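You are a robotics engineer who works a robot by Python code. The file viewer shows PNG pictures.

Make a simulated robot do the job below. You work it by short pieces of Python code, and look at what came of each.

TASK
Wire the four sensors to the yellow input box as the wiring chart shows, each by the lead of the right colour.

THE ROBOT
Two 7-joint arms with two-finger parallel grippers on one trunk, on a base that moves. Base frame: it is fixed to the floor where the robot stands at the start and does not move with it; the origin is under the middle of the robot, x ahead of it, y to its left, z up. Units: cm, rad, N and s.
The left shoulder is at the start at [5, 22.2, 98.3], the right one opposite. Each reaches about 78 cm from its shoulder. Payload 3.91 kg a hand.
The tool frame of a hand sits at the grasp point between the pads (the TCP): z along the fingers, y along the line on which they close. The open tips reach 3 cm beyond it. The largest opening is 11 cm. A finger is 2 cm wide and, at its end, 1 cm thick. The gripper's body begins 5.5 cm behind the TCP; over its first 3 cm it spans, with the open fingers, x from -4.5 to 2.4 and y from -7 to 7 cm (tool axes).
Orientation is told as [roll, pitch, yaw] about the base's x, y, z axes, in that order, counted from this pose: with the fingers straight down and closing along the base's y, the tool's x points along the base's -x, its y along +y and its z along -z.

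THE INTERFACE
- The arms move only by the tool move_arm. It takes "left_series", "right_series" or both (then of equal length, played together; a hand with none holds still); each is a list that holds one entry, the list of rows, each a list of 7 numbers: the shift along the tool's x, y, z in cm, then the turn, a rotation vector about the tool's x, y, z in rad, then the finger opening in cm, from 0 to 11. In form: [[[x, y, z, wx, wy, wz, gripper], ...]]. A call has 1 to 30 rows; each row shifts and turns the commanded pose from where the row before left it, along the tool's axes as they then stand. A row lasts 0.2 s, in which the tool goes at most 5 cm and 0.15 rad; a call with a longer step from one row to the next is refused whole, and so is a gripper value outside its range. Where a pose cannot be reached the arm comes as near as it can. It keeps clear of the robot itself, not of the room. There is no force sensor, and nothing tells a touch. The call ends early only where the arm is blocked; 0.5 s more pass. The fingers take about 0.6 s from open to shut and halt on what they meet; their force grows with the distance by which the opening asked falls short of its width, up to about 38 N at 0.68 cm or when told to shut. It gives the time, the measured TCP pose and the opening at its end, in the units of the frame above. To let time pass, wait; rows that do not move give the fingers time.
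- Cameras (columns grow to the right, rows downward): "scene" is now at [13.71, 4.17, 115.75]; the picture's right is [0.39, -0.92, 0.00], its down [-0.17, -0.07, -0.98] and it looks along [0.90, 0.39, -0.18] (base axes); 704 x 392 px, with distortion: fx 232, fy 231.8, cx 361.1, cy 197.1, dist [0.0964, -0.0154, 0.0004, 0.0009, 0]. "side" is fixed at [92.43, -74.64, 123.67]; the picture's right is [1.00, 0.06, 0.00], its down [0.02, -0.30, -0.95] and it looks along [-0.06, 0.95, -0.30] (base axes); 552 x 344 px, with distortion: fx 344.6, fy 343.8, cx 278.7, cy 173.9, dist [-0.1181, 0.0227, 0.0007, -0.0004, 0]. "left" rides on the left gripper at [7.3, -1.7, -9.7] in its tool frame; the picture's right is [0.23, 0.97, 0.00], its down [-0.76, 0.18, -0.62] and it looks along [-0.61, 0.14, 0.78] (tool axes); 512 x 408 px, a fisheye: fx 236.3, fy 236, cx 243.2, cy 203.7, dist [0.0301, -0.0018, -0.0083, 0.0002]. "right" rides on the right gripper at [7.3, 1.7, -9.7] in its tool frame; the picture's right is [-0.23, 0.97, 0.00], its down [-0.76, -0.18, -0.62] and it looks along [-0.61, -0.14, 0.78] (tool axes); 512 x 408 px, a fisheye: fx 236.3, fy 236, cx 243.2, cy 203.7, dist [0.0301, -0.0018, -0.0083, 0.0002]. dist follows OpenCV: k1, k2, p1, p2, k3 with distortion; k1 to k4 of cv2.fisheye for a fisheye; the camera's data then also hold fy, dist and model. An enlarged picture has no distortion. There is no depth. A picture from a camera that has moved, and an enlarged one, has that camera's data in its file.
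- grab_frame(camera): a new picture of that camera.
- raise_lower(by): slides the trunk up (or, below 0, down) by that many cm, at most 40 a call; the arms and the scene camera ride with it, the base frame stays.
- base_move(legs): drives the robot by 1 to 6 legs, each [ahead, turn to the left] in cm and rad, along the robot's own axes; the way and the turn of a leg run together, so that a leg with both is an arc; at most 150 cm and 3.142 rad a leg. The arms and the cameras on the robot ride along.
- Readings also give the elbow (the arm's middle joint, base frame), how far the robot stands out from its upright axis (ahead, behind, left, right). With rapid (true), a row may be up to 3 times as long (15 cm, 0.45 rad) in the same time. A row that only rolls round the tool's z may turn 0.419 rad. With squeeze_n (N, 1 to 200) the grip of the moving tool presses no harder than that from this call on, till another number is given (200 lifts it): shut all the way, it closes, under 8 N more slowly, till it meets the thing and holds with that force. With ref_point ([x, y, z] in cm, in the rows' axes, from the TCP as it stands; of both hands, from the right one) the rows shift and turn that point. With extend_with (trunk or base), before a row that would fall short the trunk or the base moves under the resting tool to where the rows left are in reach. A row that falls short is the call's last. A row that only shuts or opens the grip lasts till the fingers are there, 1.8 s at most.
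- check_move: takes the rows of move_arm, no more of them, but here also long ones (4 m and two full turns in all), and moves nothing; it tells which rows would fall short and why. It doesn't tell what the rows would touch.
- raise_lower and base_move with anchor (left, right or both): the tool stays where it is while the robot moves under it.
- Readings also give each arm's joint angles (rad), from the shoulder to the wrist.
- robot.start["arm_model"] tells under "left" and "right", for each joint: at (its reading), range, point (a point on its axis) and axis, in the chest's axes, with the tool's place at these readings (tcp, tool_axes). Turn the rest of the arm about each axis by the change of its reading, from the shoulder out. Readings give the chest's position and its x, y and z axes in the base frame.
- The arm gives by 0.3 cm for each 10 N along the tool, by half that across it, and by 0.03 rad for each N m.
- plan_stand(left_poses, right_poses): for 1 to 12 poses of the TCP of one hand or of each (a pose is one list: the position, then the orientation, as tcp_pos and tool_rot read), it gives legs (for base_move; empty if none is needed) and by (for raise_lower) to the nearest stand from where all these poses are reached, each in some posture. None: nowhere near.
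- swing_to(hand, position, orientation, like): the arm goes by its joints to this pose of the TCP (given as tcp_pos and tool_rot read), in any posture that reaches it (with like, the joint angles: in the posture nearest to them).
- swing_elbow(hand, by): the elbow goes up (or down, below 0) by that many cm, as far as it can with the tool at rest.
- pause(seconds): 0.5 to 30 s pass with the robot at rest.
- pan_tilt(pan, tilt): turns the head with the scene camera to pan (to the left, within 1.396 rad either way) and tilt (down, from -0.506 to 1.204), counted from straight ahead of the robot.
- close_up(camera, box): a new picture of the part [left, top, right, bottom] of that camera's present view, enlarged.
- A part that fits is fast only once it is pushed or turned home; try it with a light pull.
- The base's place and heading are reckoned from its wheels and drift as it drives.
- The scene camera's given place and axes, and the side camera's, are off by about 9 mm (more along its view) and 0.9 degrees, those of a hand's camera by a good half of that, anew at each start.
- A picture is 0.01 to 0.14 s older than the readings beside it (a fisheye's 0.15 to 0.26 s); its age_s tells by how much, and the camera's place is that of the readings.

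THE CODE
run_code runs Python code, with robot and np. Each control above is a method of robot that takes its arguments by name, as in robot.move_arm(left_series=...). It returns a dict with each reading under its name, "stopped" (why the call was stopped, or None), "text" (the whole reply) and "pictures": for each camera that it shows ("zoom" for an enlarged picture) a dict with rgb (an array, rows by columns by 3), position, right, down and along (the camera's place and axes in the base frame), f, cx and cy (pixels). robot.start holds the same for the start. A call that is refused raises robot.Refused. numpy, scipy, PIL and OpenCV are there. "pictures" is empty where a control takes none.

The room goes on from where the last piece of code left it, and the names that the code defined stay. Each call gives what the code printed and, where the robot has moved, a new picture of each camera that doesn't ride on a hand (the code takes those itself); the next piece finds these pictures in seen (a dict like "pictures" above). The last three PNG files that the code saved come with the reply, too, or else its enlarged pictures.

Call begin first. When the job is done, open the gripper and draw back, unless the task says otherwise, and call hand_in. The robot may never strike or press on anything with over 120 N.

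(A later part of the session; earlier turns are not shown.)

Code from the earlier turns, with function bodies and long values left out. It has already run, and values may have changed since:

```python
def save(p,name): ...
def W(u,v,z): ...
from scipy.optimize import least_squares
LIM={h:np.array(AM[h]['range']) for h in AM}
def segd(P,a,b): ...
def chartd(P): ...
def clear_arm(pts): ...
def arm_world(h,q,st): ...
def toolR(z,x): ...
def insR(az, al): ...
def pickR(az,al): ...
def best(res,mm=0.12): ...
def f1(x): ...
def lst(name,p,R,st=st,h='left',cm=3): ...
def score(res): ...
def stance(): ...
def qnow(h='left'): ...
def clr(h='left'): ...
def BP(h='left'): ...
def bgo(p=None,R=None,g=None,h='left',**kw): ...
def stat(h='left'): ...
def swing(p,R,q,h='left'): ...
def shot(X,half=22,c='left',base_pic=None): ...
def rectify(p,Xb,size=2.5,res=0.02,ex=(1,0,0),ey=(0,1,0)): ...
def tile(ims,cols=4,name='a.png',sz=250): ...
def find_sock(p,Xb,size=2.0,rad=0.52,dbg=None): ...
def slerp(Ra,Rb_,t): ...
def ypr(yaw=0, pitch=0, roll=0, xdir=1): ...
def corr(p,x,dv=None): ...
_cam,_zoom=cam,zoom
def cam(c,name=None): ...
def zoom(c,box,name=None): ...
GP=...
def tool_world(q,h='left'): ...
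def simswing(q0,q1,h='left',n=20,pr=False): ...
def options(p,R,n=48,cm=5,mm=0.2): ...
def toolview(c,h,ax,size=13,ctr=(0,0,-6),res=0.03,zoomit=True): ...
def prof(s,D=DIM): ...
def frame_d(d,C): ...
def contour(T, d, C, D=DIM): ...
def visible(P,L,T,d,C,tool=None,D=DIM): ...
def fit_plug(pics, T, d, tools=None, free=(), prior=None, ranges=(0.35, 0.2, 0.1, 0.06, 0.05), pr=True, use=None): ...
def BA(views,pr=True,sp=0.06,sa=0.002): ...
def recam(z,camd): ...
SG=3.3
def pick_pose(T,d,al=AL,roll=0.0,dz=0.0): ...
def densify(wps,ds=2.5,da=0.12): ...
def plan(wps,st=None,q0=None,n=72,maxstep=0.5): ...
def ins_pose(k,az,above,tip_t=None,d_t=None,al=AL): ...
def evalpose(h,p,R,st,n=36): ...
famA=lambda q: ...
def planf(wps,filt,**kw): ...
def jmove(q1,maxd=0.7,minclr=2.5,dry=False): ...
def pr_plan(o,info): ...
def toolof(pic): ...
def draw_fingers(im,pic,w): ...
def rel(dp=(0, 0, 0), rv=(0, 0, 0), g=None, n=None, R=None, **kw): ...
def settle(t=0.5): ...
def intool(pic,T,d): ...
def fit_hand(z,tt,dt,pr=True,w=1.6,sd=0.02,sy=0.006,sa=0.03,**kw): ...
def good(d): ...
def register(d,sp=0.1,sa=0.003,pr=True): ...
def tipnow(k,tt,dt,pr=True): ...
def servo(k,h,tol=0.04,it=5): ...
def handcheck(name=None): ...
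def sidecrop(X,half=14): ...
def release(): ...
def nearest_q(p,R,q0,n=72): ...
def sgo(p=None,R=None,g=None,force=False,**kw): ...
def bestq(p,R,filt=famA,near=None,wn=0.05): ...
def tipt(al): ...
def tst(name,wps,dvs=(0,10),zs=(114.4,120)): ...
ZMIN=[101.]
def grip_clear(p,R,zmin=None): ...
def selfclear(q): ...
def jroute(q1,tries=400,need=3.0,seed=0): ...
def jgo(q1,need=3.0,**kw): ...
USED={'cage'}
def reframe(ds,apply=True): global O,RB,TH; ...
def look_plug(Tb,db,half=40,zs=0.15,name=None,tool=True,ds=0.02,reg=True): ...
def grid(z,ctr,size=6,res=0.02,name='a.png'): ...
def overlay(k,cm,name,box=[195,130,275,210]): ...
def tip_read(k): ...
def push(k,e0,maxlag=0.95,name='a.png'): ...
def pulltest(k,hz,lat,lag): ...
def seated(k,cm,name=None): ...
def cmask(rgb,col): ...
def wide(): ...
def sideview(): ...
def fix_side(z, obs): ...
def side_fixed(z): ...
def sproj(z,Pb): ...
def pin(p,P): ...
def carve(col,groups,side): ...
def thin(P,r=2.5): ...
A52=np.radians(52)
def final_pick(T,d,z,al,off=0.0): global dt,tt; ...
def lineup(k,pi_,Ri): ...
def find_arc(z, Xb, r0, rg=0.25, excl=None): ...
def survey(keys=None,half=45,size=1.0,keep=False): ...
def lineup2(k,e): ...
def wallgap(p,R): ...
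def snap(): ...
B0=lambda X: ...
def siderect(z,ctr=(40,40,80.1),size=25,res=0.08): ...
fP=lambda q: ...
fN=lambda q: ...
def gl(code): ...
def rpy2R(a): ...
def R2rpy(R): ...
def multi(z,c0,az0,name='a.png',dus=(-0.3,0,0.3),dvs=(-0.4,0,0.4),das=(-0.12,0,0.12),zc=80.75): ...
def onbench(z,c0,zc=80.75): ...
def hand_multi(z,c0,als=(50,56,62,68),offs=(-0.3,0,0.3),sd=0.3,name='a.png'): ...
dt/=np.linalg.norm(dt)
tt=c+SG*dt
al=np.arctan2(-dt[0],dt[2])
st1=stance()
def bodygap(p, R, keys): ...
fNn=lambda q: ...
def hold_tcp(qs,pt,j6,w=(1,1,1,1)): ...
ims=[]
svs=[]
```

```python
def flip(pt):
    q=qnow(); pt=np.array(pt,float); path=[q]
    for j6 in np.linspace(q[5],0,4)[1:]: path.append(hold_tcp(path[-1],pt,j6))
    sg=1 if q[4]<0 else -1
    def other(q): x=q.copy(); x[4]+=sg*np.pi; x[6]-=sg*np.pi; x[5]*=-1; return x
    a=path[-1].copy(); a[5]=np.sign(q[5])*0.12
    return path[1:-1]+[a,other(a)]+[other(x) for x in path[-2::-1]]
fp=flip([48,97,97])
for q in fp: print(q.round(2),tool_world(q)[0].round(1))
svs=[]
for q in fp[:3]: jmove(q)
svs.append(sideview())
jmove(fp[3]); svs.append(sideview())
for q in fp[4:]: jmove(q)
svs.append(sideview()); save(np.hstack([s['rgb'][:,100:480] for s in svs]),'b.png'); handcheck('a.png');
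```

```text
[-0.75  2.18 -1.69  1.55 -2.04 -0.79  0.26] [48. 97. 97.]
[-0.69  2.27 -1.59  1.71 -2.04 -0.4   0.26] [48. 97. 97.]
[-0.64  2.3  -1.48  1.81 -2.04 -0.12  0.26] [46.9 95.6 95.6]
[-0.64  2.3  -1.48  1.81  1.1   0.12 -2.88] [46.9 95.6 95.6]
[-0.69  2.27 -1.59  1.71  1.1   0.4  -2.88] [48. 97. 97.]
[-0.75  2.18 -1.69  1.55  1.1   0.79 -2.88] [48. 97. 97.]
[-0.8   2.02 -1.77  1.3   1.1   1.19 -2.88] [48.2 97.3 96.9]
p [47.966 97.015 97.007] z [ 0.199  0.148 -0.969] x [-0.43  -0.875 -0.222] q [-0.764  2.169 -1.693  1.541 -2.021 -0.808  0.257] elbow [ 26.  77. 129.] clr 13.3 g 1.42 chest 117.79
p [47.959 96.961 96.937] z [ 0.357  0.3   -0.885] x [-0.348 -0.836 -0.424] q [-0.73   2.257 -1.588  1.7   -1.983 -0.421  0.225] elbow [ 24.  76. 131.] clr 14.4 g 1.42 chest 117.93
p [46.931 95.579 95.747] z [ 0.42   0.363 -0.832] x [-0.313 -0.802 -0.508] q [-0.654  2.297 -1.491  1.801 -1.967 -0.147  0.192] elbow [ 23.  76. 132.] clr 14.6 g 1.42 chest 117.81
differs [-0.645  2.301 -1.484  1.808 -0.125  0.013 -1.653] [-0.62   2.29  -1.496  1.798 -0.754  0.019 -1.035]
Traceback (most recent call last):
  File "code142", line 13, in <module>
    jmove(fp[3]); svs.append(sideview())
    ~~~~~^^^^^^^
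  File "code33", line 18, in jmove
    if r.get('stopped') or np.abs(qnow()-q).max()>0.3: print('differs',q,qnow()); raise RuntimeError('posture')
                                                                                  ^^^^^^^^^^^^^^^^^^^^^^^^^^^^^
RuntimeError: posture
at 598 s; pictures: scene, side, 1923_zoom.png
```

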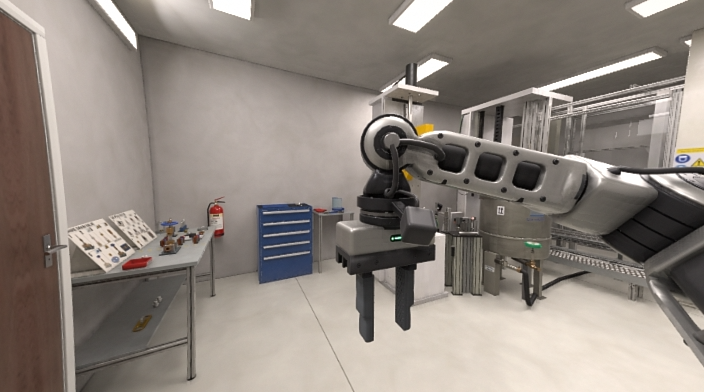

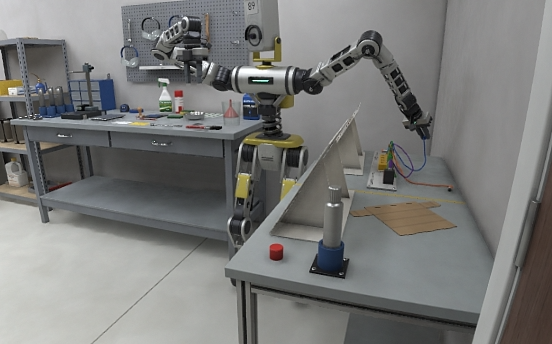

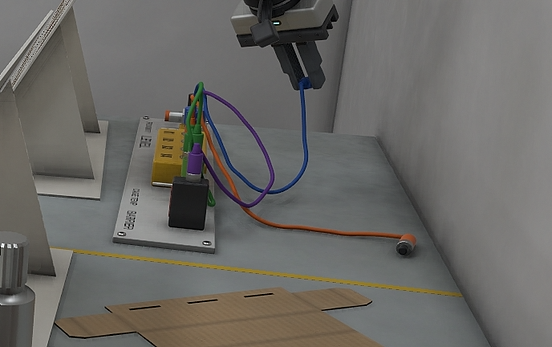

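```python
stat()
q=fp[4].copy(); q[6]=-2.75
print(simswing(qnow(),q,pr=True,n=6))
jmove(q,maxd=3)
for q in fp[5:]:
    q=q.copy(); q[6]=-2.75; jmove(q)
save(sideview(),'b.png'); handcheck('a.png');
```

```text
p [47.938 97.349 97.007] z [ 0.468  0.457 -0.756] x [-0.251 -0.752 -0.61 ] q [-0.62   2.29  -1.496  1.798 -0.754  0.019 -1.035] elbow [ 23.  76. 132.] clr 14.6 g 1.42 chest 117.76
0.0 tcp [48. 98. 97.] elb [ 24.  77. 132.] wr [ 39.  89. 111.] 8.6
0.2 tcp [48. 99. 98.] elb [ 24.  77. 132.] wr [ 40.  90. 112.] 9.3
0.4 tcp [ 47. 100.  98.] elb [ 24.  77. 132.] wr [ 40.  90. 112.] 9.3
0.6 tcp [ 46. 100.  97.] elb [ 24.  76. 132.] wr [ 40.  90. 113.] 9.0
0.8 tcp [47. 99. 97.] elb [ 24.  76. 132.] wr [ 41.  91. 113.] 8.5
1.0 tcp [48. 97. 97.] elb [ 24.  76. 131.] wr [ 41.  91. 114.] 8.4
8.36737492523416
p [48.024 96.989 96.857] z [ 0.356  0.299 -0.885] x [-0.23  -0.89  -0.393] q [-0.599  2.262 -1.614  1.702  0.99   0.347 -2.679] elbow [ 24.  78. 132.] clr 14.8 g 1.42 chest 117.79
p [47.994 97.022 96.847] z [ 0.195  0.144 -0.97 ] x [-0.311 -0.929 -0.201] q [-0.649  2.175 -1.719  1.539  1.026  0.75  -2.716] elbow [ 25.  78. 130.] clr 13.8 g 1.42 chest 117.79
p [48.295 97.175 96.857] z [-0.001  0.003 -1.   ] x [-0.393 -0.92  -0.002] q [-0.693  2.021 -1.813  1.288  1.033  1.154 -2.723] elbow [ 27.  80. 126.] clr 11.6 g 1.42 chest 117.48
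fit n 60 med 0.0051 inl 0.93 {}
tip [-2.561 -0.04   4.145] dir [-0.837 -0.001  0.547] alpha 56.9 centre [ 0.203 -0.036  2.341]
at 603 s; pictures: scene, side, b.png, a.png
```

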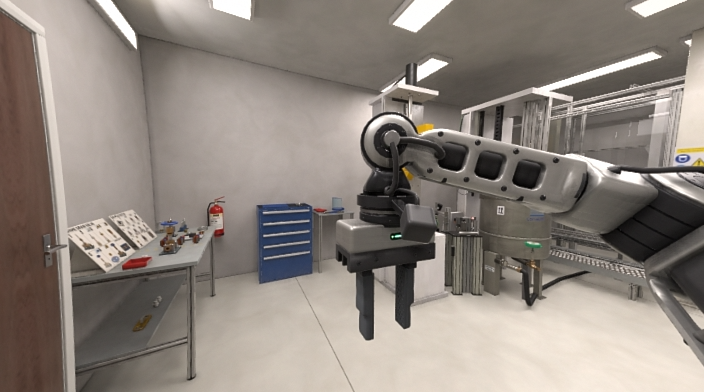

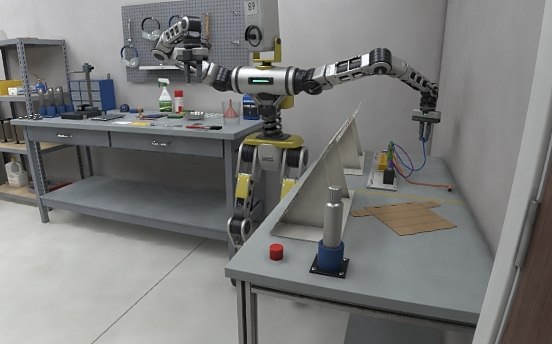

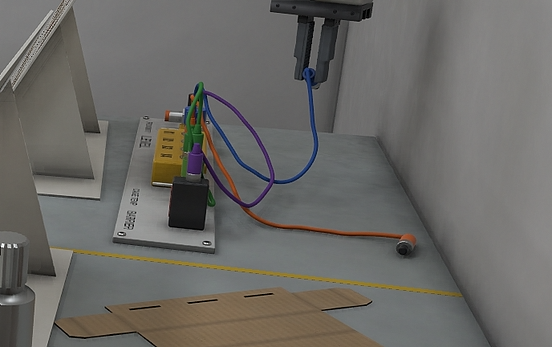

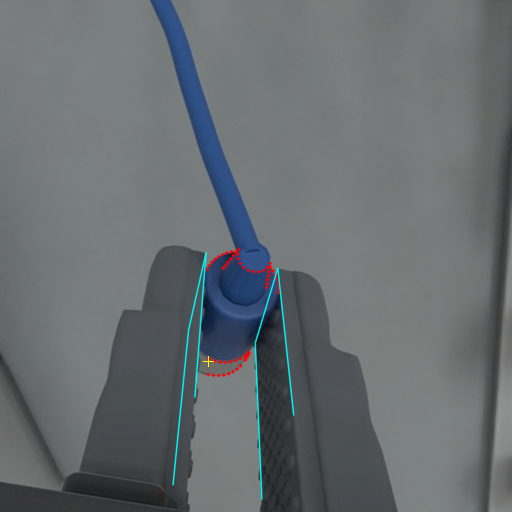

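```python
svs=[]
for y in (3.9,5.1,6.2,6.9):
    sgo([48,97,97],ypr(y,0,0,1)); svs.append(sideview())
stat()
save(np.hstack([s['rgb'][:,120:420] for s in svs]),'b.png')
st1=stance(); st2=(st1[0],st1[1]+9.6,st1[2],st1[3]); pa,Ra=BP()
for st_,off in ((st1,0),(st2,9.6)):
  for az in (2.55,2.7):
    pi_,Ri=ins_pose('lev',az,-1.1,tt,al=al)
    wps=[(pa+[0,off,0],Ra),(np.array([45,107,97.]),insR(2.4,0.7)),(pi_+[0,0,6],Ri),(pi_,Ri)]
    o,info=planf(wps,fP,st=st_,q0=qnow()); print(off,az); pr_plan(o,info)
```

```text
p [47.96  97.034 97.047] z [ 0.001 -0.003 -1.   ] x [-0.573  0.82  -0.003] q [-0.78   2.03  -1.789  1.312  1.096  1.19   1.403] elbow [ 27.  79. 126.] clr 11.5 g 1.43 chest 117.59
0 2.55
(0.43, 'clr', 6.3, 'margin', 0.34)
   [48. 97. 97.] [-0.65  2.06 -1.81  1.32  1.    1.12  1.44] 12.3 0.51
   [ 45. 107.  97.] [-0.59  1.75 -1.87  0.82  0.3   1.47  2.02] 8.2 0.54
   [ 36.3 107.7  89.6] [-0.79  1.65 -1.41  0.99 -0.04  1.44  2.34] 6.3 0.37
0 2.7
(2.1, 'clr', 4.9, 'margin', 0.09)
   [48. 97. 97.] [-0.65  2.06 -1.81  1.32  1.    1.12  1.44] 12.3 0.51
   [ 45. 107.  97.] [ 0.34  1.87 -2.21  0.82 -0.28  1.47  2.26] 10.2 0.35
   [ 36.4 108.   89.6] [ 1.58  2.11 -2.48  0.83 -1.19  1.89  2.84] 4.9 0.09
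9.6 2.55
(0.41, 'clr', 8.0, 'margin', 0.39)
   [ 48.  106.6  97. ] [-0.65  2.06 -1.81  1.32  1.    1.12  1.44] 12.3 0.51
   [ 45. 107.  97.] [-0.66  1.91 -1.49  0.92  0.08  1.49  2.27] 10.2 0.49
   [ 36.3 107.7  89.6] [-0.71  1.78 -1.19  1.08 -0.19  1.51  2.59] 8.0 0.41
9.6 2.7
(0.43, 'clr', 7.0, 'margin', 0.34)
   [ 48.  106.6  97. ] [-0.65  2.06 -1.81  1.32  1.    1.12  1.44] 12.3 0.51
   [ 45. 107.  97.] [-0.66  1.91 -1.49  0.92  0.08  1.49  2.27] 10.2 0.49
   [ 36.4 108.   89.6] [-0.81  1.72 -1.18  0.97 -0.05  1.61  2.6 ] 7.0 0.34
at 619 s; pictures: scene, side, b.png
```

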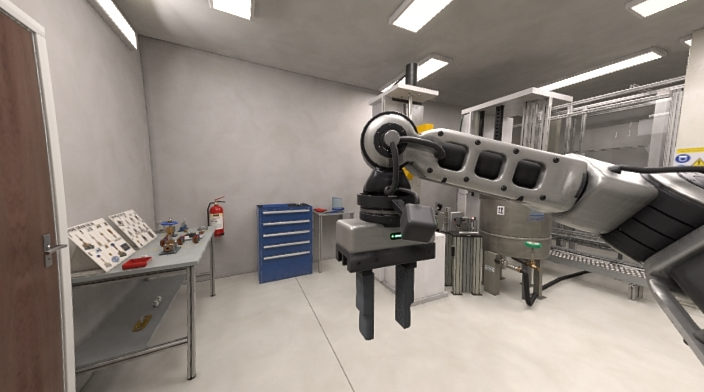

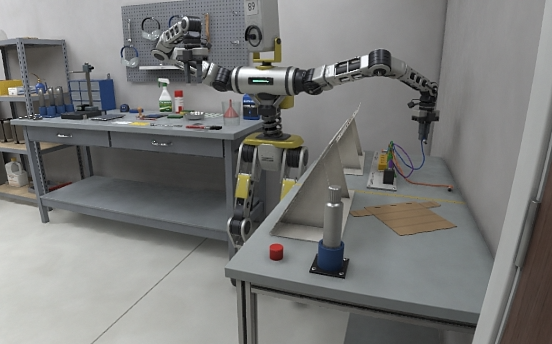

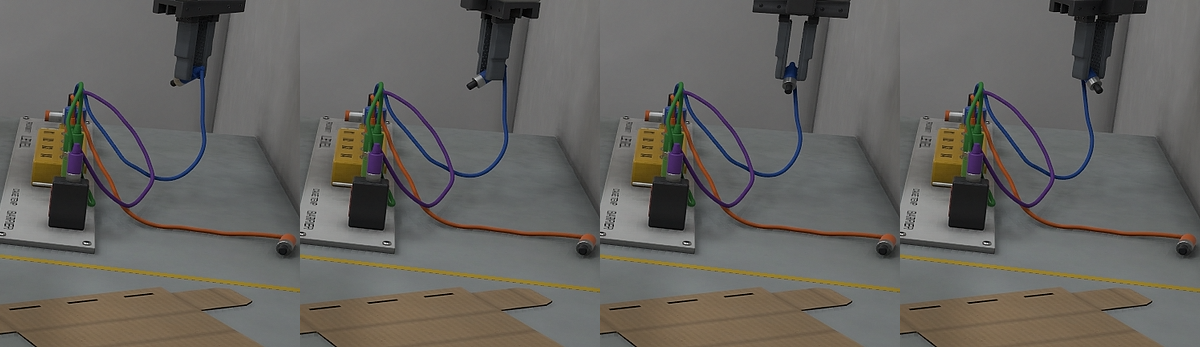

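```python
svs=[]
sgo([47,106,97],insR(2.3,0.3)); svs.append(sideview())
sgo([44,108,96],insR(2.5,0.8)); svs.append(sideview()); stat()
pi_,Ri=ins_pose('lev',2.55,-1.1,tt,al=al)
sgo(pi_+[4,1,6],Ri); svs.append(sideview()); stat()
save(np.hstack([s['rgb'][:,100:480] for s in svs]),'b.png'); save(cam('left')['rgb'],'a.png')
```

```text
p [ 43.953 108.012  96.057] z [-0.572  0.434 -0.696] x [-0.56   0.413  0.718] q [-0.852  1.606 -1.688  0.642  0.34   1.627  2.103] elbow [ 30.  88. 118.] clr 6.3 g 1.43 chest 117.99
p [ 40.361 108.553  95.627] z [-0.696  0.47  -0.543] x [-0.448  0.307  0.84 ] q [-0.799  1.609 -1.597  0.731  0.093  1.665  2.185] elbow [ 30.  88. 118.] clr 6.3 g 1.43 chest 117.99
at 623 s; pictures: scene, side, b.png, a.png
```

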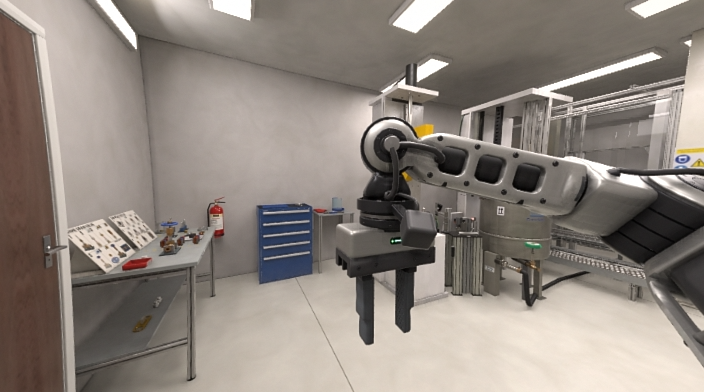

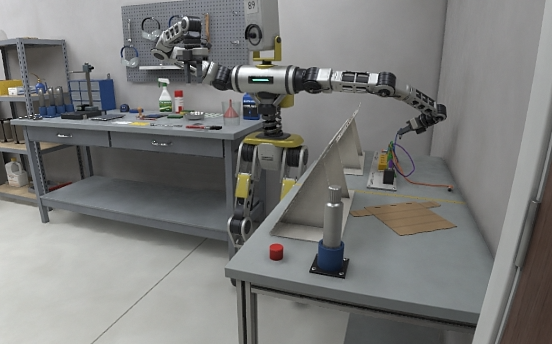

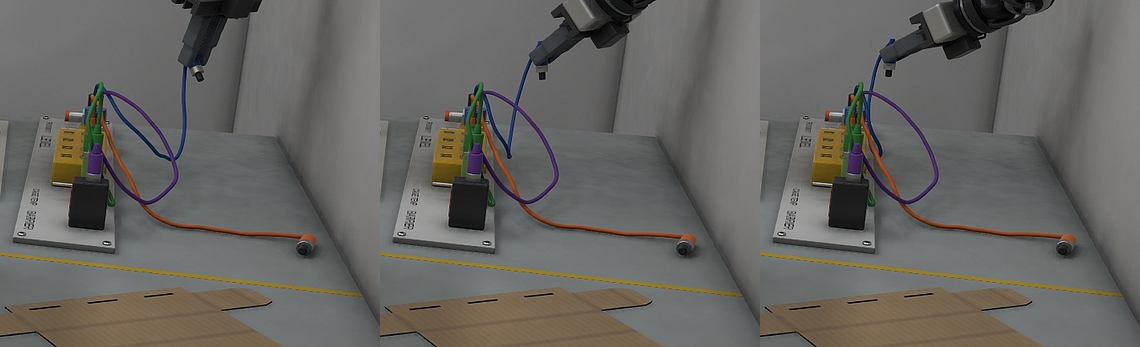

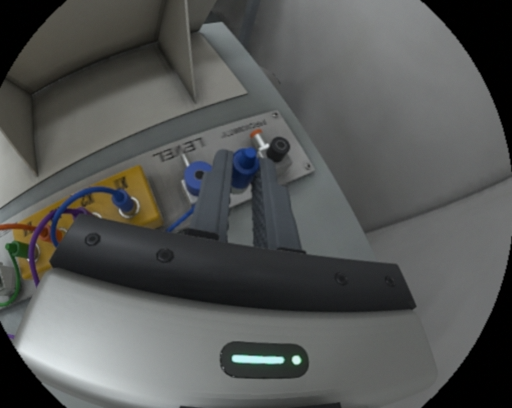

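```python
settle(); z=zoom('left',[140,110,320,260]); save(np.clip(255*(z['rgb']/255.)**0.7,0,255).astype(np.uint8),'a.png')
zs_=_zoom('side',[375,120,425,180]); save(zs_['rgb'],'b.png')
```

```text
at 624 s; pictures: scene, side, a.png, b.png
```

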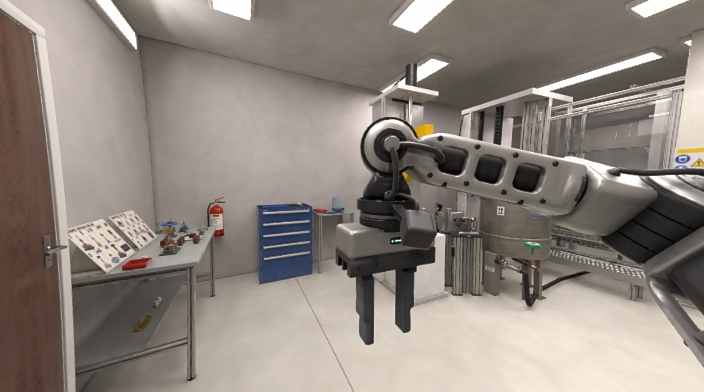

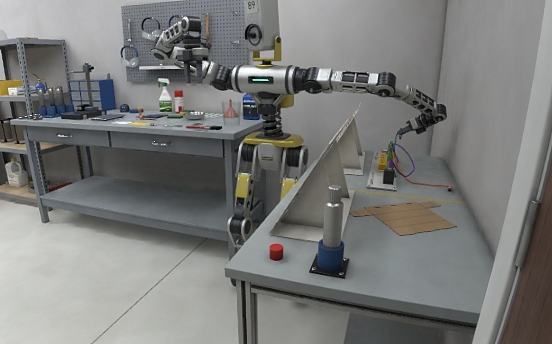

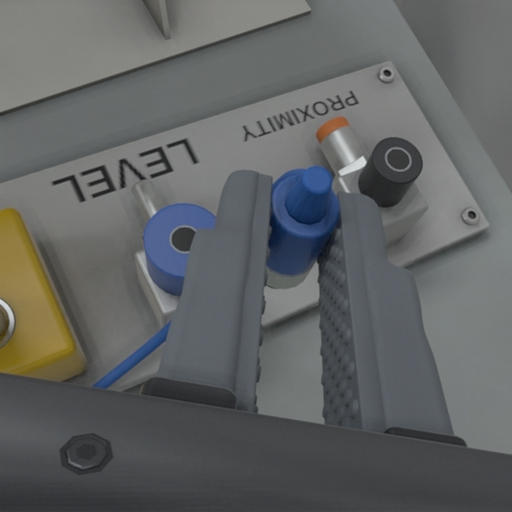

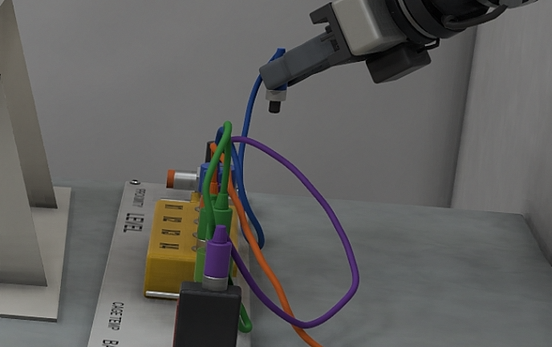

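```python
ims=[];svs=[]
def both():
    settle(); z=zoom('left',[150,100,330,280]); ims.append(np.clip(255*(z['rgb']/255.)**0.7,0,255).astype(np.uint8)); svs.append(_zoom('side',[378,120,418,175])['rgb'])
sgo(pi_+[3.5,-4.5,6],Ri); both()
sgo(pi_+[0,-4,6],Ri); both()
sgo(pi_+[0,0,5],Ri); both(); stat()
tile(ims,3,'a.png',450); save(np.hstack([s[:,100:450] for s in svs]),'b.png')
```

```text
p [ 36.26  107.748  94.497] z [-0.692  0.467 -0.55 ] x [-0.457  0.306  0.835] q [-0.747  1.754 -1.576  1.082  0.045  1.45   2.229] elbow [ 30.  85. 121.] clr 8.3 g 1.43 chest 117.99
at 628 s; pictures: scene, side, a.png, b.png
```

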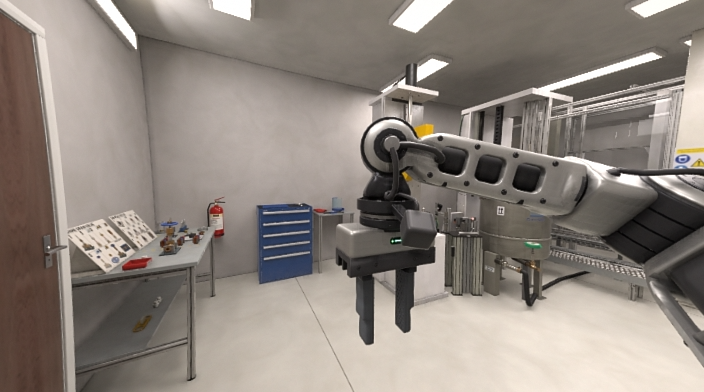

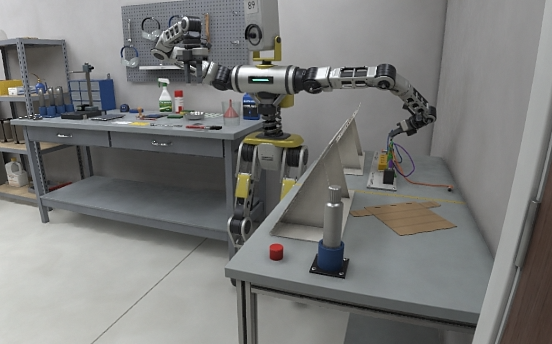

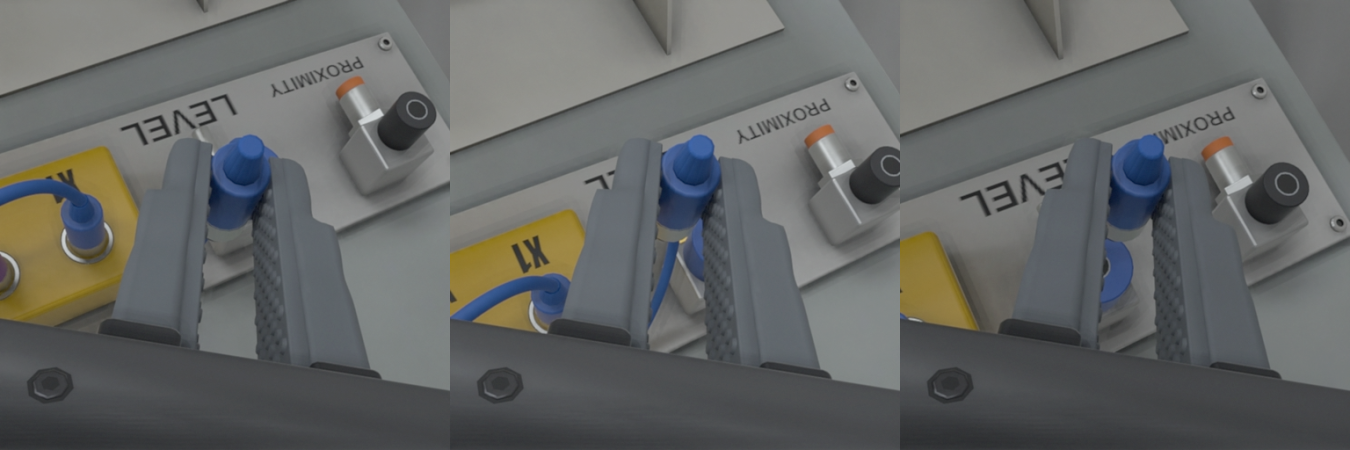

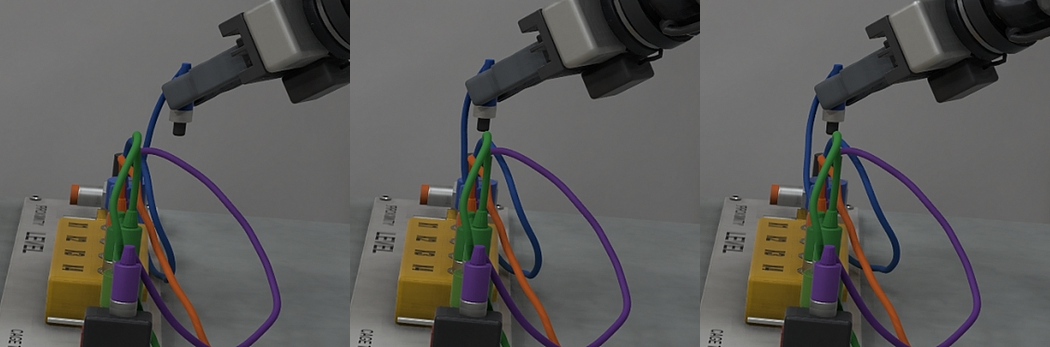

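```python
e,dd,d=tipnow('lev',tt,dt); print(list(good(d)))
e=lineup2('lev',e); save(_zoom('side',[378,130,410,175]),'c.png'); stat()
```

```text
reg ['prox'] [-0.1   0.09  0.07] [1.4 0.7 1. ] rms 0.11
tip-socket [0.001 0.132 3.859] dir [ 0.003  0.    -1.   ]
['prox']
reg ['lev', 'prox'] [-0.04  0.18 -0.13] [-1.2  0.8  2.1] rms 0.33
tip-socket [-1.3   -0.03   2.039] dir [ 0.007 -0.002 -1.   ]
{'X4': array([0, 0, 1]), 'X3': array([0, 0, 1]), 'X2': array([0, 0, 1]), 'X1': array([0, 0, 1]), 'lev': array([1.074, 0.5  , 0.005]), 'prox': array([0.789, 0.5  , 0.004])}
reg ['prox'] [-0.02  0.07  0.06] [1.  0.1 0.3] rms 0.06
tip-socket [ 0.033 -0.082  0.461] dir [ 0.004 -0.    -1.   ]
fit n 58 med 0.0066 inl 0.97 {}
tip [-2.557 -0.029  4.135] dir [-0.839 -0.     0.544] alpha 57.0 centre [ 0.212 -0.029  2.34 ]
p [ 36.104 107.52   91.007] z [-0.691  0.468 -0.551] x [-0.458  0.307  0.834] q [-0.726  1.674 -1.496  1.011 -0.021  1.442  2.313] elbow [ 30.  86. 119.] clr 7.1 g 1.43 chest 117.99
at 631 s; pictures: scene, side, a.png, b.png, c.png
```

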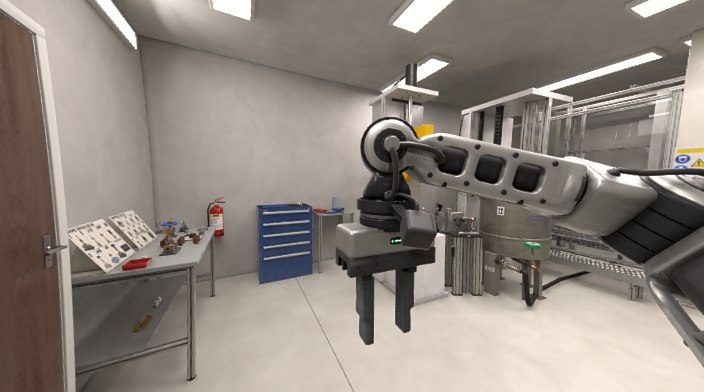

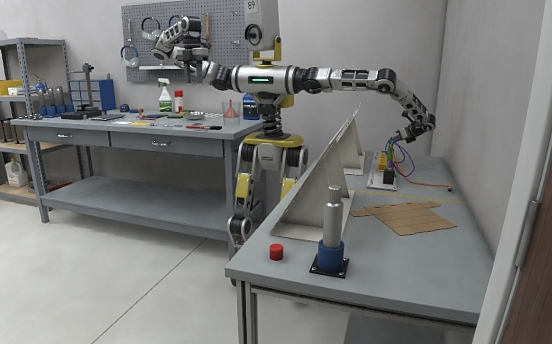

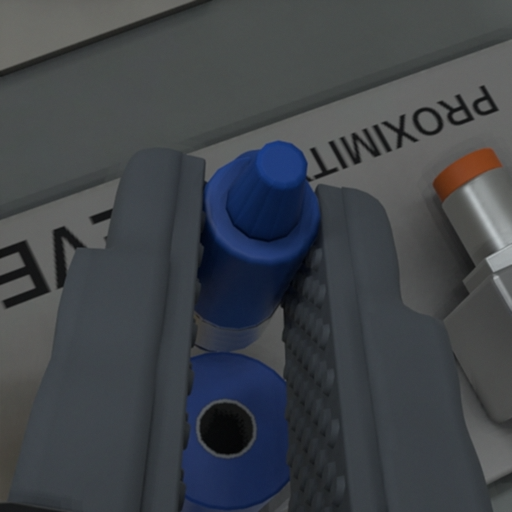

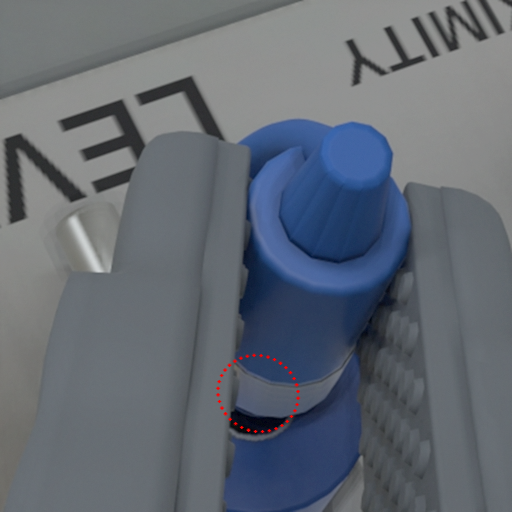

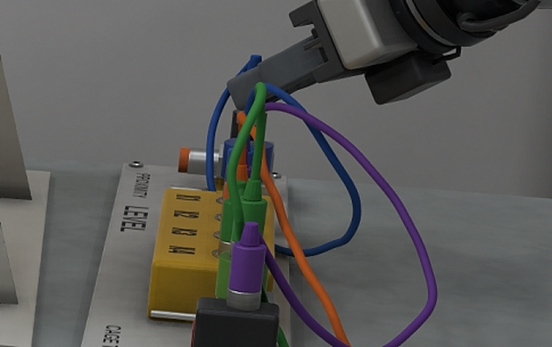

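```python
e=np.array([0.01,-0.03,0.44])
hz,lat,lag=push('lev',e,maxlag=0.8); print(lat,lag)
```

```text
cmd -0.35 depth -0.13 lag 0.22 [ 0.09 -0.16 -0.16] [ 0.14 -0.06 -0.08] slip [-0.   -0.04 -0.01] ['prox']
cmd -0.70 depth -0.35 lag 0.35 [ 0.06 -0.07 -0.43] [ 0.22 -0.13 -0.19] slip [ 0.   -0.04 -0.  ] ['prox']
cmd -1.05 depth -0.43 lag 0.62 [ 0.09 -0.14 -0.45] [ 0.25  0.02 -0.4 ] slip [ 0.   -0.03 -0.  ] ['prox']
cmd -1.30 depth -0.77 lag 0.53 [ 0.11 -0.18 -0.78] [ 0.2  -0.08 -0.76] slip [ 0.03 -0.02  0.03] ['prox']
cmd -1.55 depth -0.82 lag 0.73 [ 0.07 -0.14 -0.87] [ 0.22  0.09 -0.73] slip [ 0.05 -0.02  0.05] ['prox']
cmd -1.80 depth -0.82 lag 0.98 [ 0.1  -0.16 -0.86] [ 0.22  0.1  -0.74] slip [ 0.05 -0.01  0.06] ['prox']
max lag
0.2735695177008707 0.9840683584485755
at 639 s; pictures: scene, side, a.png
```

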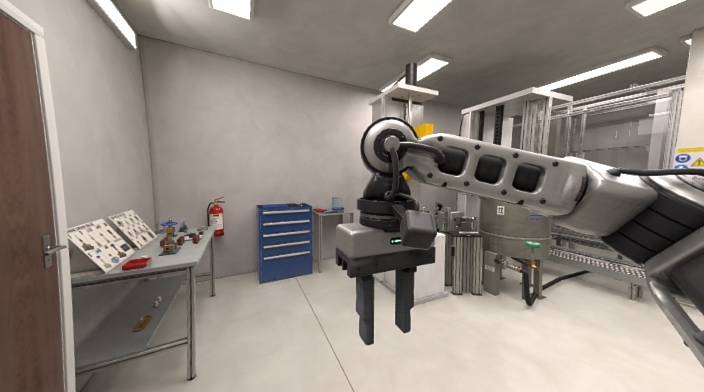

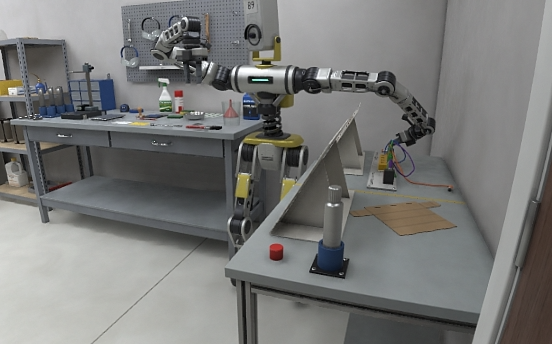

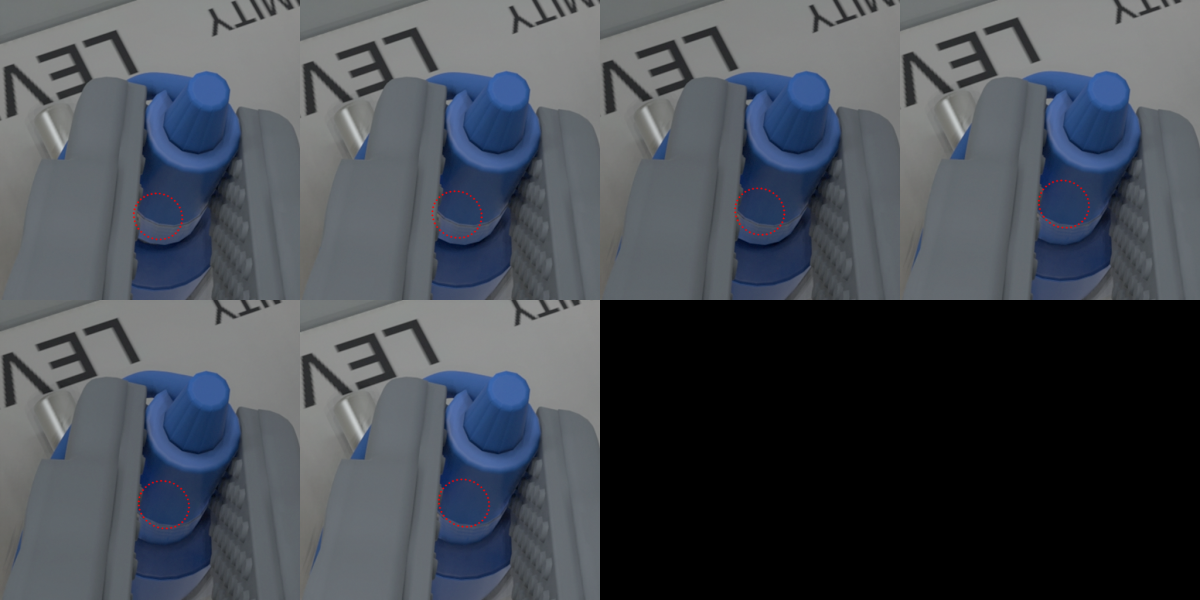

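```python
pulltest('lev',hz,lat,lag-0.1)
save(_zoom('side',[386,143,400,160]),'a.png')
handcheck('b.png');
```

```text
neutral [ 0.09 -0.15 -0.85] pulled [ 0.08 -0.1  -0.91] tcp rise 0.02
fit n 58 med 0.0058 inl 0.95 {}
tip [-2.521 -0.014  4.182] dir [-0.833  0.004  0.554] alpha 56.4 centre [ 0.227 -0.026  2.355]
at 642 s; pictures: scene, side, a.png, b.png
```

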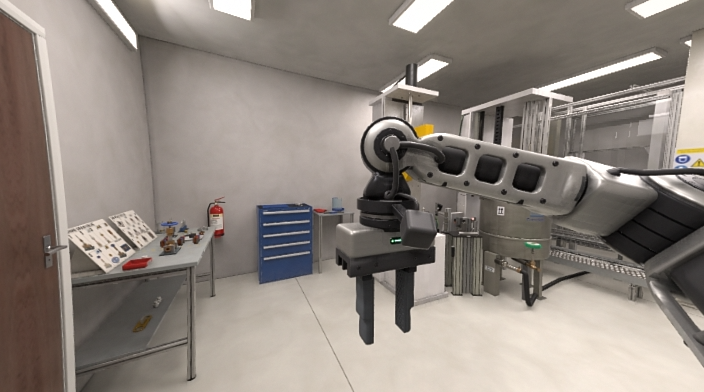

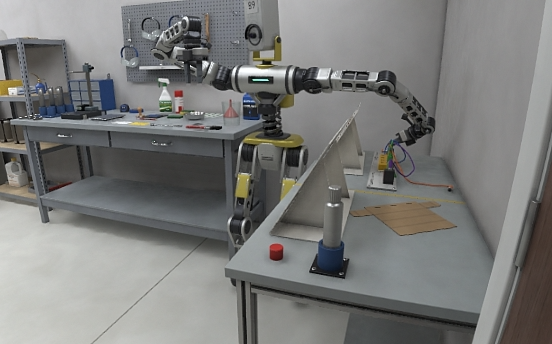

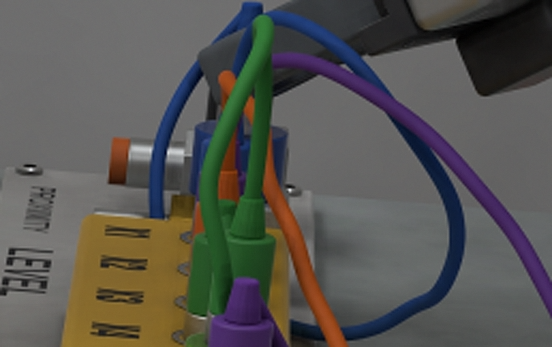

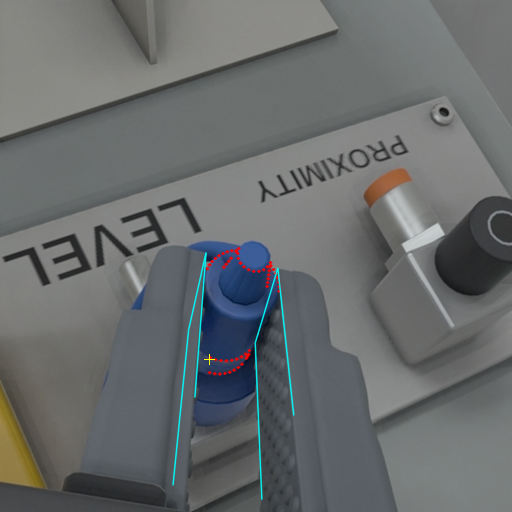

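```python
rel(g=2.6,n=1); rel(n=2)
p,R=BP(); rel(-2.5*R[:,2]+np.array([0,0,1.0])); USED.add('lev'); stat(); settle()
d=survey(); cm=register(d); seated('lev',cm,'a.png')
sgo([43,107,96],insR(2.45,0.75)); stat(); settle(); d=survey(); cm=register(d); seated('lev',cm,'b.png')
save(cam('left')['rgb'],'c.png')
```

```text
p [ 37.903 106.52   92.197] z [-0.69   0.467 -0.554] x [-0.46   0.309  0.833] q [-0.724  1.669 -1.491  0.918 -0.023  1.524  2.316] elbow [ 29.  87. 119.] clr 7.1 g 2.63 chest 118.1
reg ['X4', 'X1', 'prox'] [0.03 0.29 0.01] [1.4 0.5 1.3] rms 0.41
fit n 113 med 0.0066 inl 0.97 {}
lev seat [-0.004  0.018 -1.059] [ 0.005 -0.001 -1.   ]
p [ 43.029 106.896  96.107] z [-0.529  0.433 -0.73 ] x [-0.558  0.472  0.683] q [-0.757  1.733 -1.717  0.874  0.305  1.47   2.047] elbow [ 30.  85. 120.] clr 8.2 g 2.63 chest 118.1
reg ['X4', 'X3', 'X2', 'X1', 'prox'] [-0.03  0.13 -0.1 ] [ 0.7 -0.  -0.2] rms 0.35
fit n 114 med 0.0068 inl 0.88 {}
lev seat [-0.01   0.028 -1.022] [-0.    -0.006 -1.   ]
at 647 s; pictures: scene, side, a.png, b.png, c.png
```

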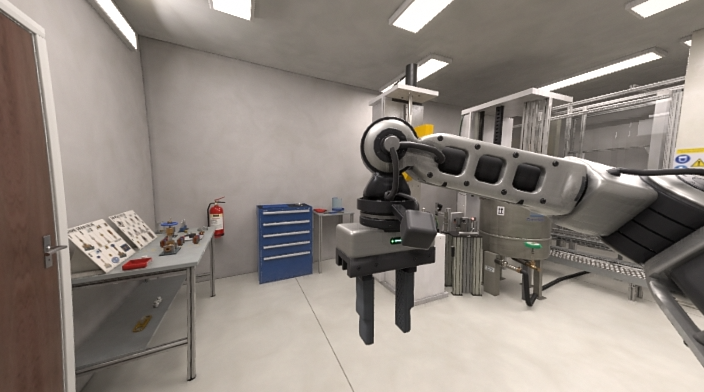

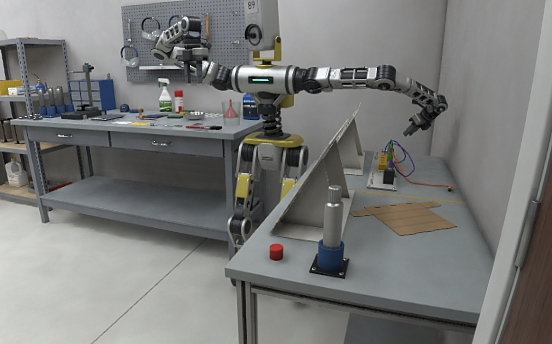

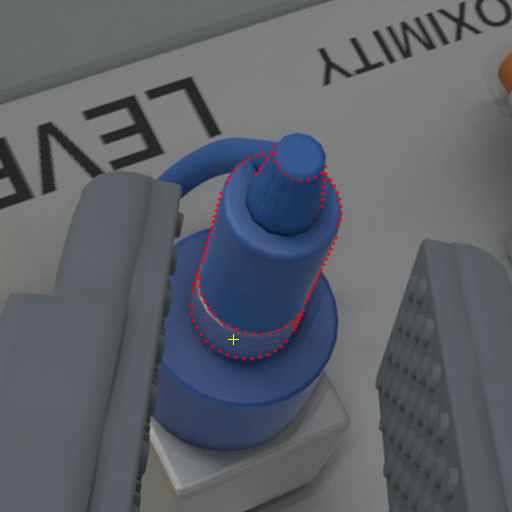

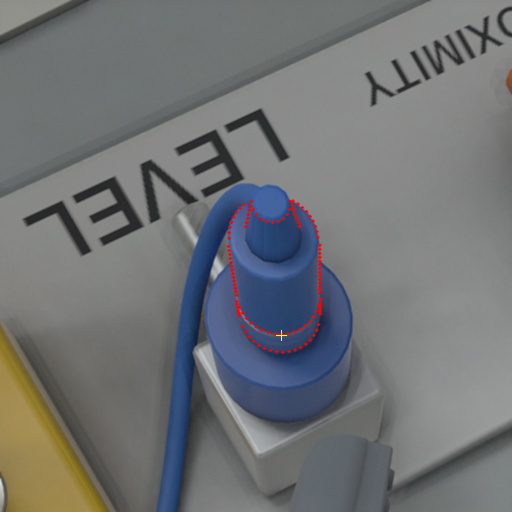

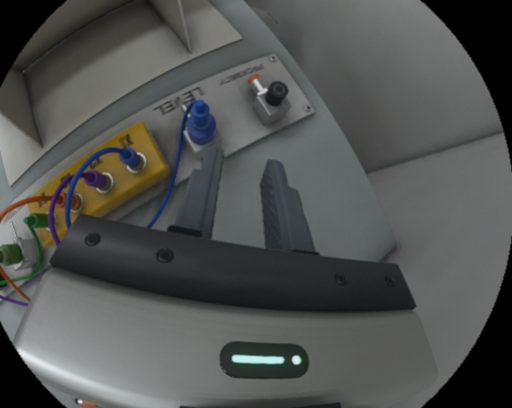

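```python
sgo([47,100,100],insR(2.2,0.3)); sgo([48,90,99],ypr(0.5,0,0,1)); stat()
w1=wide(); d=survey(); cm=register(d)
z1=shot(W(42,81,82),60,base_pic=cm); save(np.clip(255*(z1['rgb']/255.)**0.7,0,255).astype(np.uint8),'a.png')
save(cam('left')['rgb'],'b.png'); save(_zoom('side',[385,155,425,200]),'c.png')
```

```text
p [48.137 89.939 99.087] z [ 0.002 -0.004 -1.   ] x [-0.478  0.878 -0.004] q [-0.478  2.203 -1.674  1.354  0.686  1.004  1.607] elbow [ 25.  80. 133.] clr 14.8 g 2.63 chest 118.1
reg ['X4'] [-0.    0.06 -0.01] [ 0.8 -0.1 -0.7] rms 0.05
at 651 s; pictures: scene, side, a.png, b.png, c.png
```

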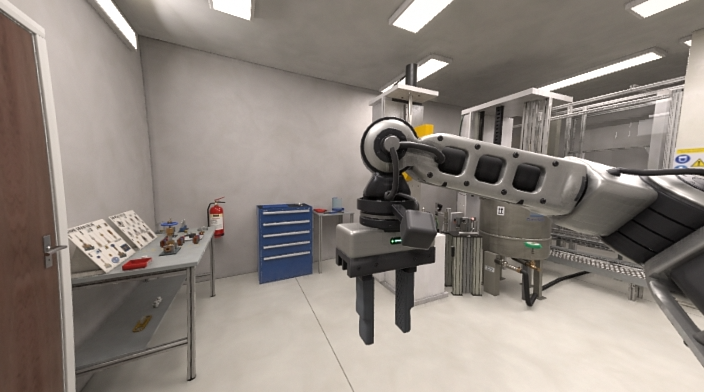

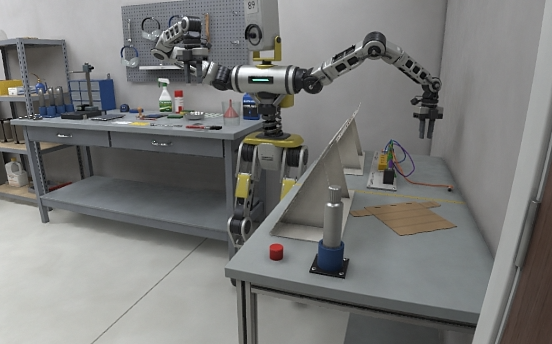

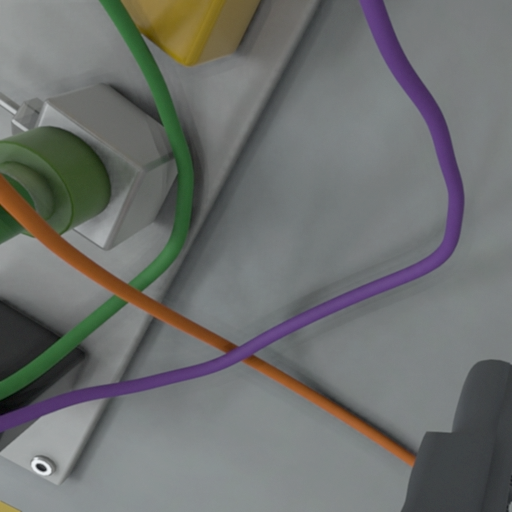

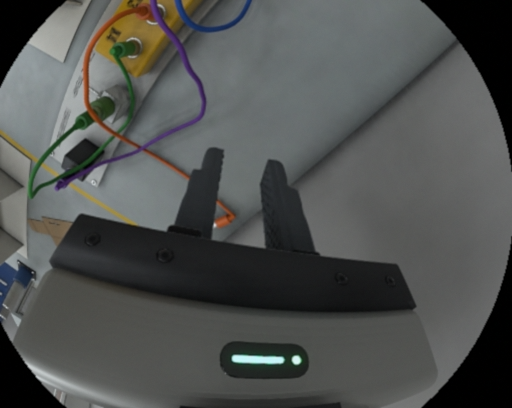

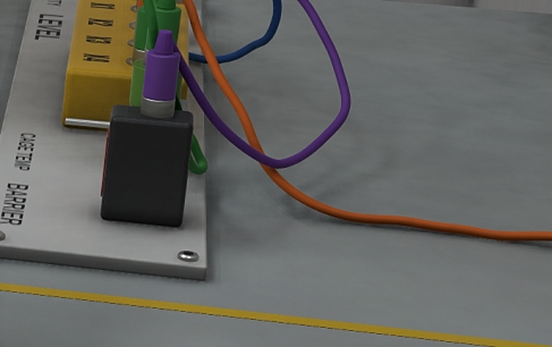

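```python
print(GP.shape, GP.min(0), GP.max(0))
def leanR(xh,lean):
    # tool x heading xh; fingers lean away from x (toward -x heading) by lean
    x=np.array([np.cos(xh),np.sin(xh),0]); return toolR(-x*np.sin(lean)+[0,0,-np.cos(lean)],x)
ZMIN[0]=70
for lean in (0,0.15,0.3):
    Rc=leanR(np.radians(158),lean); pc=np.array([54.5,77.6,80.0])-Rc@np.array([0.5,0,3])
    pa,Ra=BP(); o,info=planf([(pa,Ra),(pc+[0,0,8],Rc),(pc,Rc)],fP,q0=qnow()); print(lean,pc.round(1),round(wallgap(pc,Rc),1)); pr_plan(o,info)
ZMIN[0]=88
s0=stance()
for az in (-1.2,-0.9,-0.6):
    d_=np.array([np.cos(az),np.sin(az),0]); p_,R_=pick_pose(np.array([54.5,76,0])+SG*d_,d_,A52); print(az,round(wallgap(p_,R_),1))
    tst('pick',[(p_+[0,0,10],R_),(p_,R_)],dvs=(0,-10),zs=(118,))
```

```text
(24, 3) [ -4.5  -7.  -13. ] [10.  7.  3.]
0 [55.  77.4 83. ] 2.7
('no ik', array([55. , 77.4, 87. ]))
0.15 [54.5 77.6 83. ] 3.9
(0.91, 'clr', 7.7, 'margin', 0.14)
   [48.1 90.  99.1] [-0.44  2.21 -1.66  1.37  0.64  0.98  1.63] 15.0 0.35
   [53.6 79.4 92.2] [-0.72  2.05 -1.2   1.08  0.57  0.82  2.5 ] 12.2 0.44
   [54.5 77.6 83. ] [-1.    1.79 -0.62  0.85  0.14  0.7   2.86] 7.7 0.14
0.3 [54.1 77.8 83. ] 5.2
(0.33, 'clr', 9.3, 'margin', 0.34)
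   [48.1 90.  99.1] [-0.44  2.21 -1.66  1.37  0.64  0.98  1.63] 15.0 0.35
   [53.3 79.5 92.2] [-0.6   2.1  -1.26  1.26  0.69  0.62  2.34] 13.2 0.46
   [54.1 77.8 83. ] [-0.76  1.85 -0.88  1.09  0.35  0.41  2.66] 9.3 0.34
-1.2 3.2
pick 0 118 P (0.08, 'clr', 7.3, 'margin', 0.6) [-0.31  1.67 -1.36  0.98  1.17  0.77  1.07]
pick 0 118 N (0.08, 'clr', 7.3, 'margin', 0.6) [-0.31  1.67 -1.36  0.98 -1.97 -0.77 -2.07]
pick -10 118 P (0.21, 'clr', 5.7, 'margin', 0.44) [-0.38  1.58 -1.69  0.9   1.48  1.08  0.96]
pick -10 118 N (0.21, 'clr', 5.7, 'margin', 0.44) [-0.38  1.58 -1.69  0.9  -1.66 -1.08 -2.18]
-0.9 4.7
pick 0 118 P (0.06, 'clr', 8.9, 'margin', 0.49) [-0.42  1.77 -1.24  1.21  1.53  0.55  0.98]
pick 0 118 N (0.06, 'clr', 8.9, 'margin', 0.49) [-0.42  1.77 -1.24  1.21 -1.62 -0.55 -2.16]
pick -10 118 P (0.07, 'clr', 7.7, 'margin', 0.37) [-0.73  1.7  -1.33  1.17  1.72  0.9   0.95]
pick -10 118 N (0.07, 'clr', 7.7, 'margin', 0.37) [-0.73  1.7  -1.33  1.17 -1.42 -0.9  -2.19]
-0.6 6.6
pick 0 118 P (0.1, 'clr', 9.8, 'margin', 0.4) [-0.6   1.85 -1.06  1.35  2.02  0.4   0.79]
pick 0 118 N (0.1, 'clr', 9.8, 'margin', 0.4) [-0.6   1.85 -1.06  1.35 -1.12 -0.4  -2.35]
pick -10 118 P (0.06, 'clr', 9.3, 'margin', 0.46) [-0.59  1.79 -1.36  1.34  1.95  0.69  0.93]
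pick -10 118 N (0.06, 'clr', 9.3, 'margin', 0.46) [-0.59  1.79 -1.36  1.34 -1.19 -0.69 -2.22]
at 651 s; pictures: none, as the robot has not moved
```

```python
Rc=leanR(np.radians(158),0.25); pc=np.array([54.5,77.6,80.0])-Rc@np.array([0.8,0,3])
sgo([52,80,93],Rc,g=3.0); sgo(pc+[0,0,4],Rc); stat(); settle()
z=zoom('left',[160,60,330,230]); save(draw_fingers(np.clip(255*(z['rgb']/255.)**0.7,0,255).astype(np.uint8),z,3.0),'a.png')
grid(z,(55,76,80.3),5,0.02,'b.png'); save(_zoom('side',[415,160,460,200]),'c.png')
```

```text
p [54.634 77.546 86.997] z [ 0.227 -0.092 -0.969] x [-0.901  0.358 -0.245] q [-0.922  1.993 -1.002  1.063  0.712  0.639  2.522] elbow [ 28.  78. 123.] clr 10.0 g 3.02 chest 117.7
at 656 s; pictures: scene, side, a.png, b.png, c.png
```

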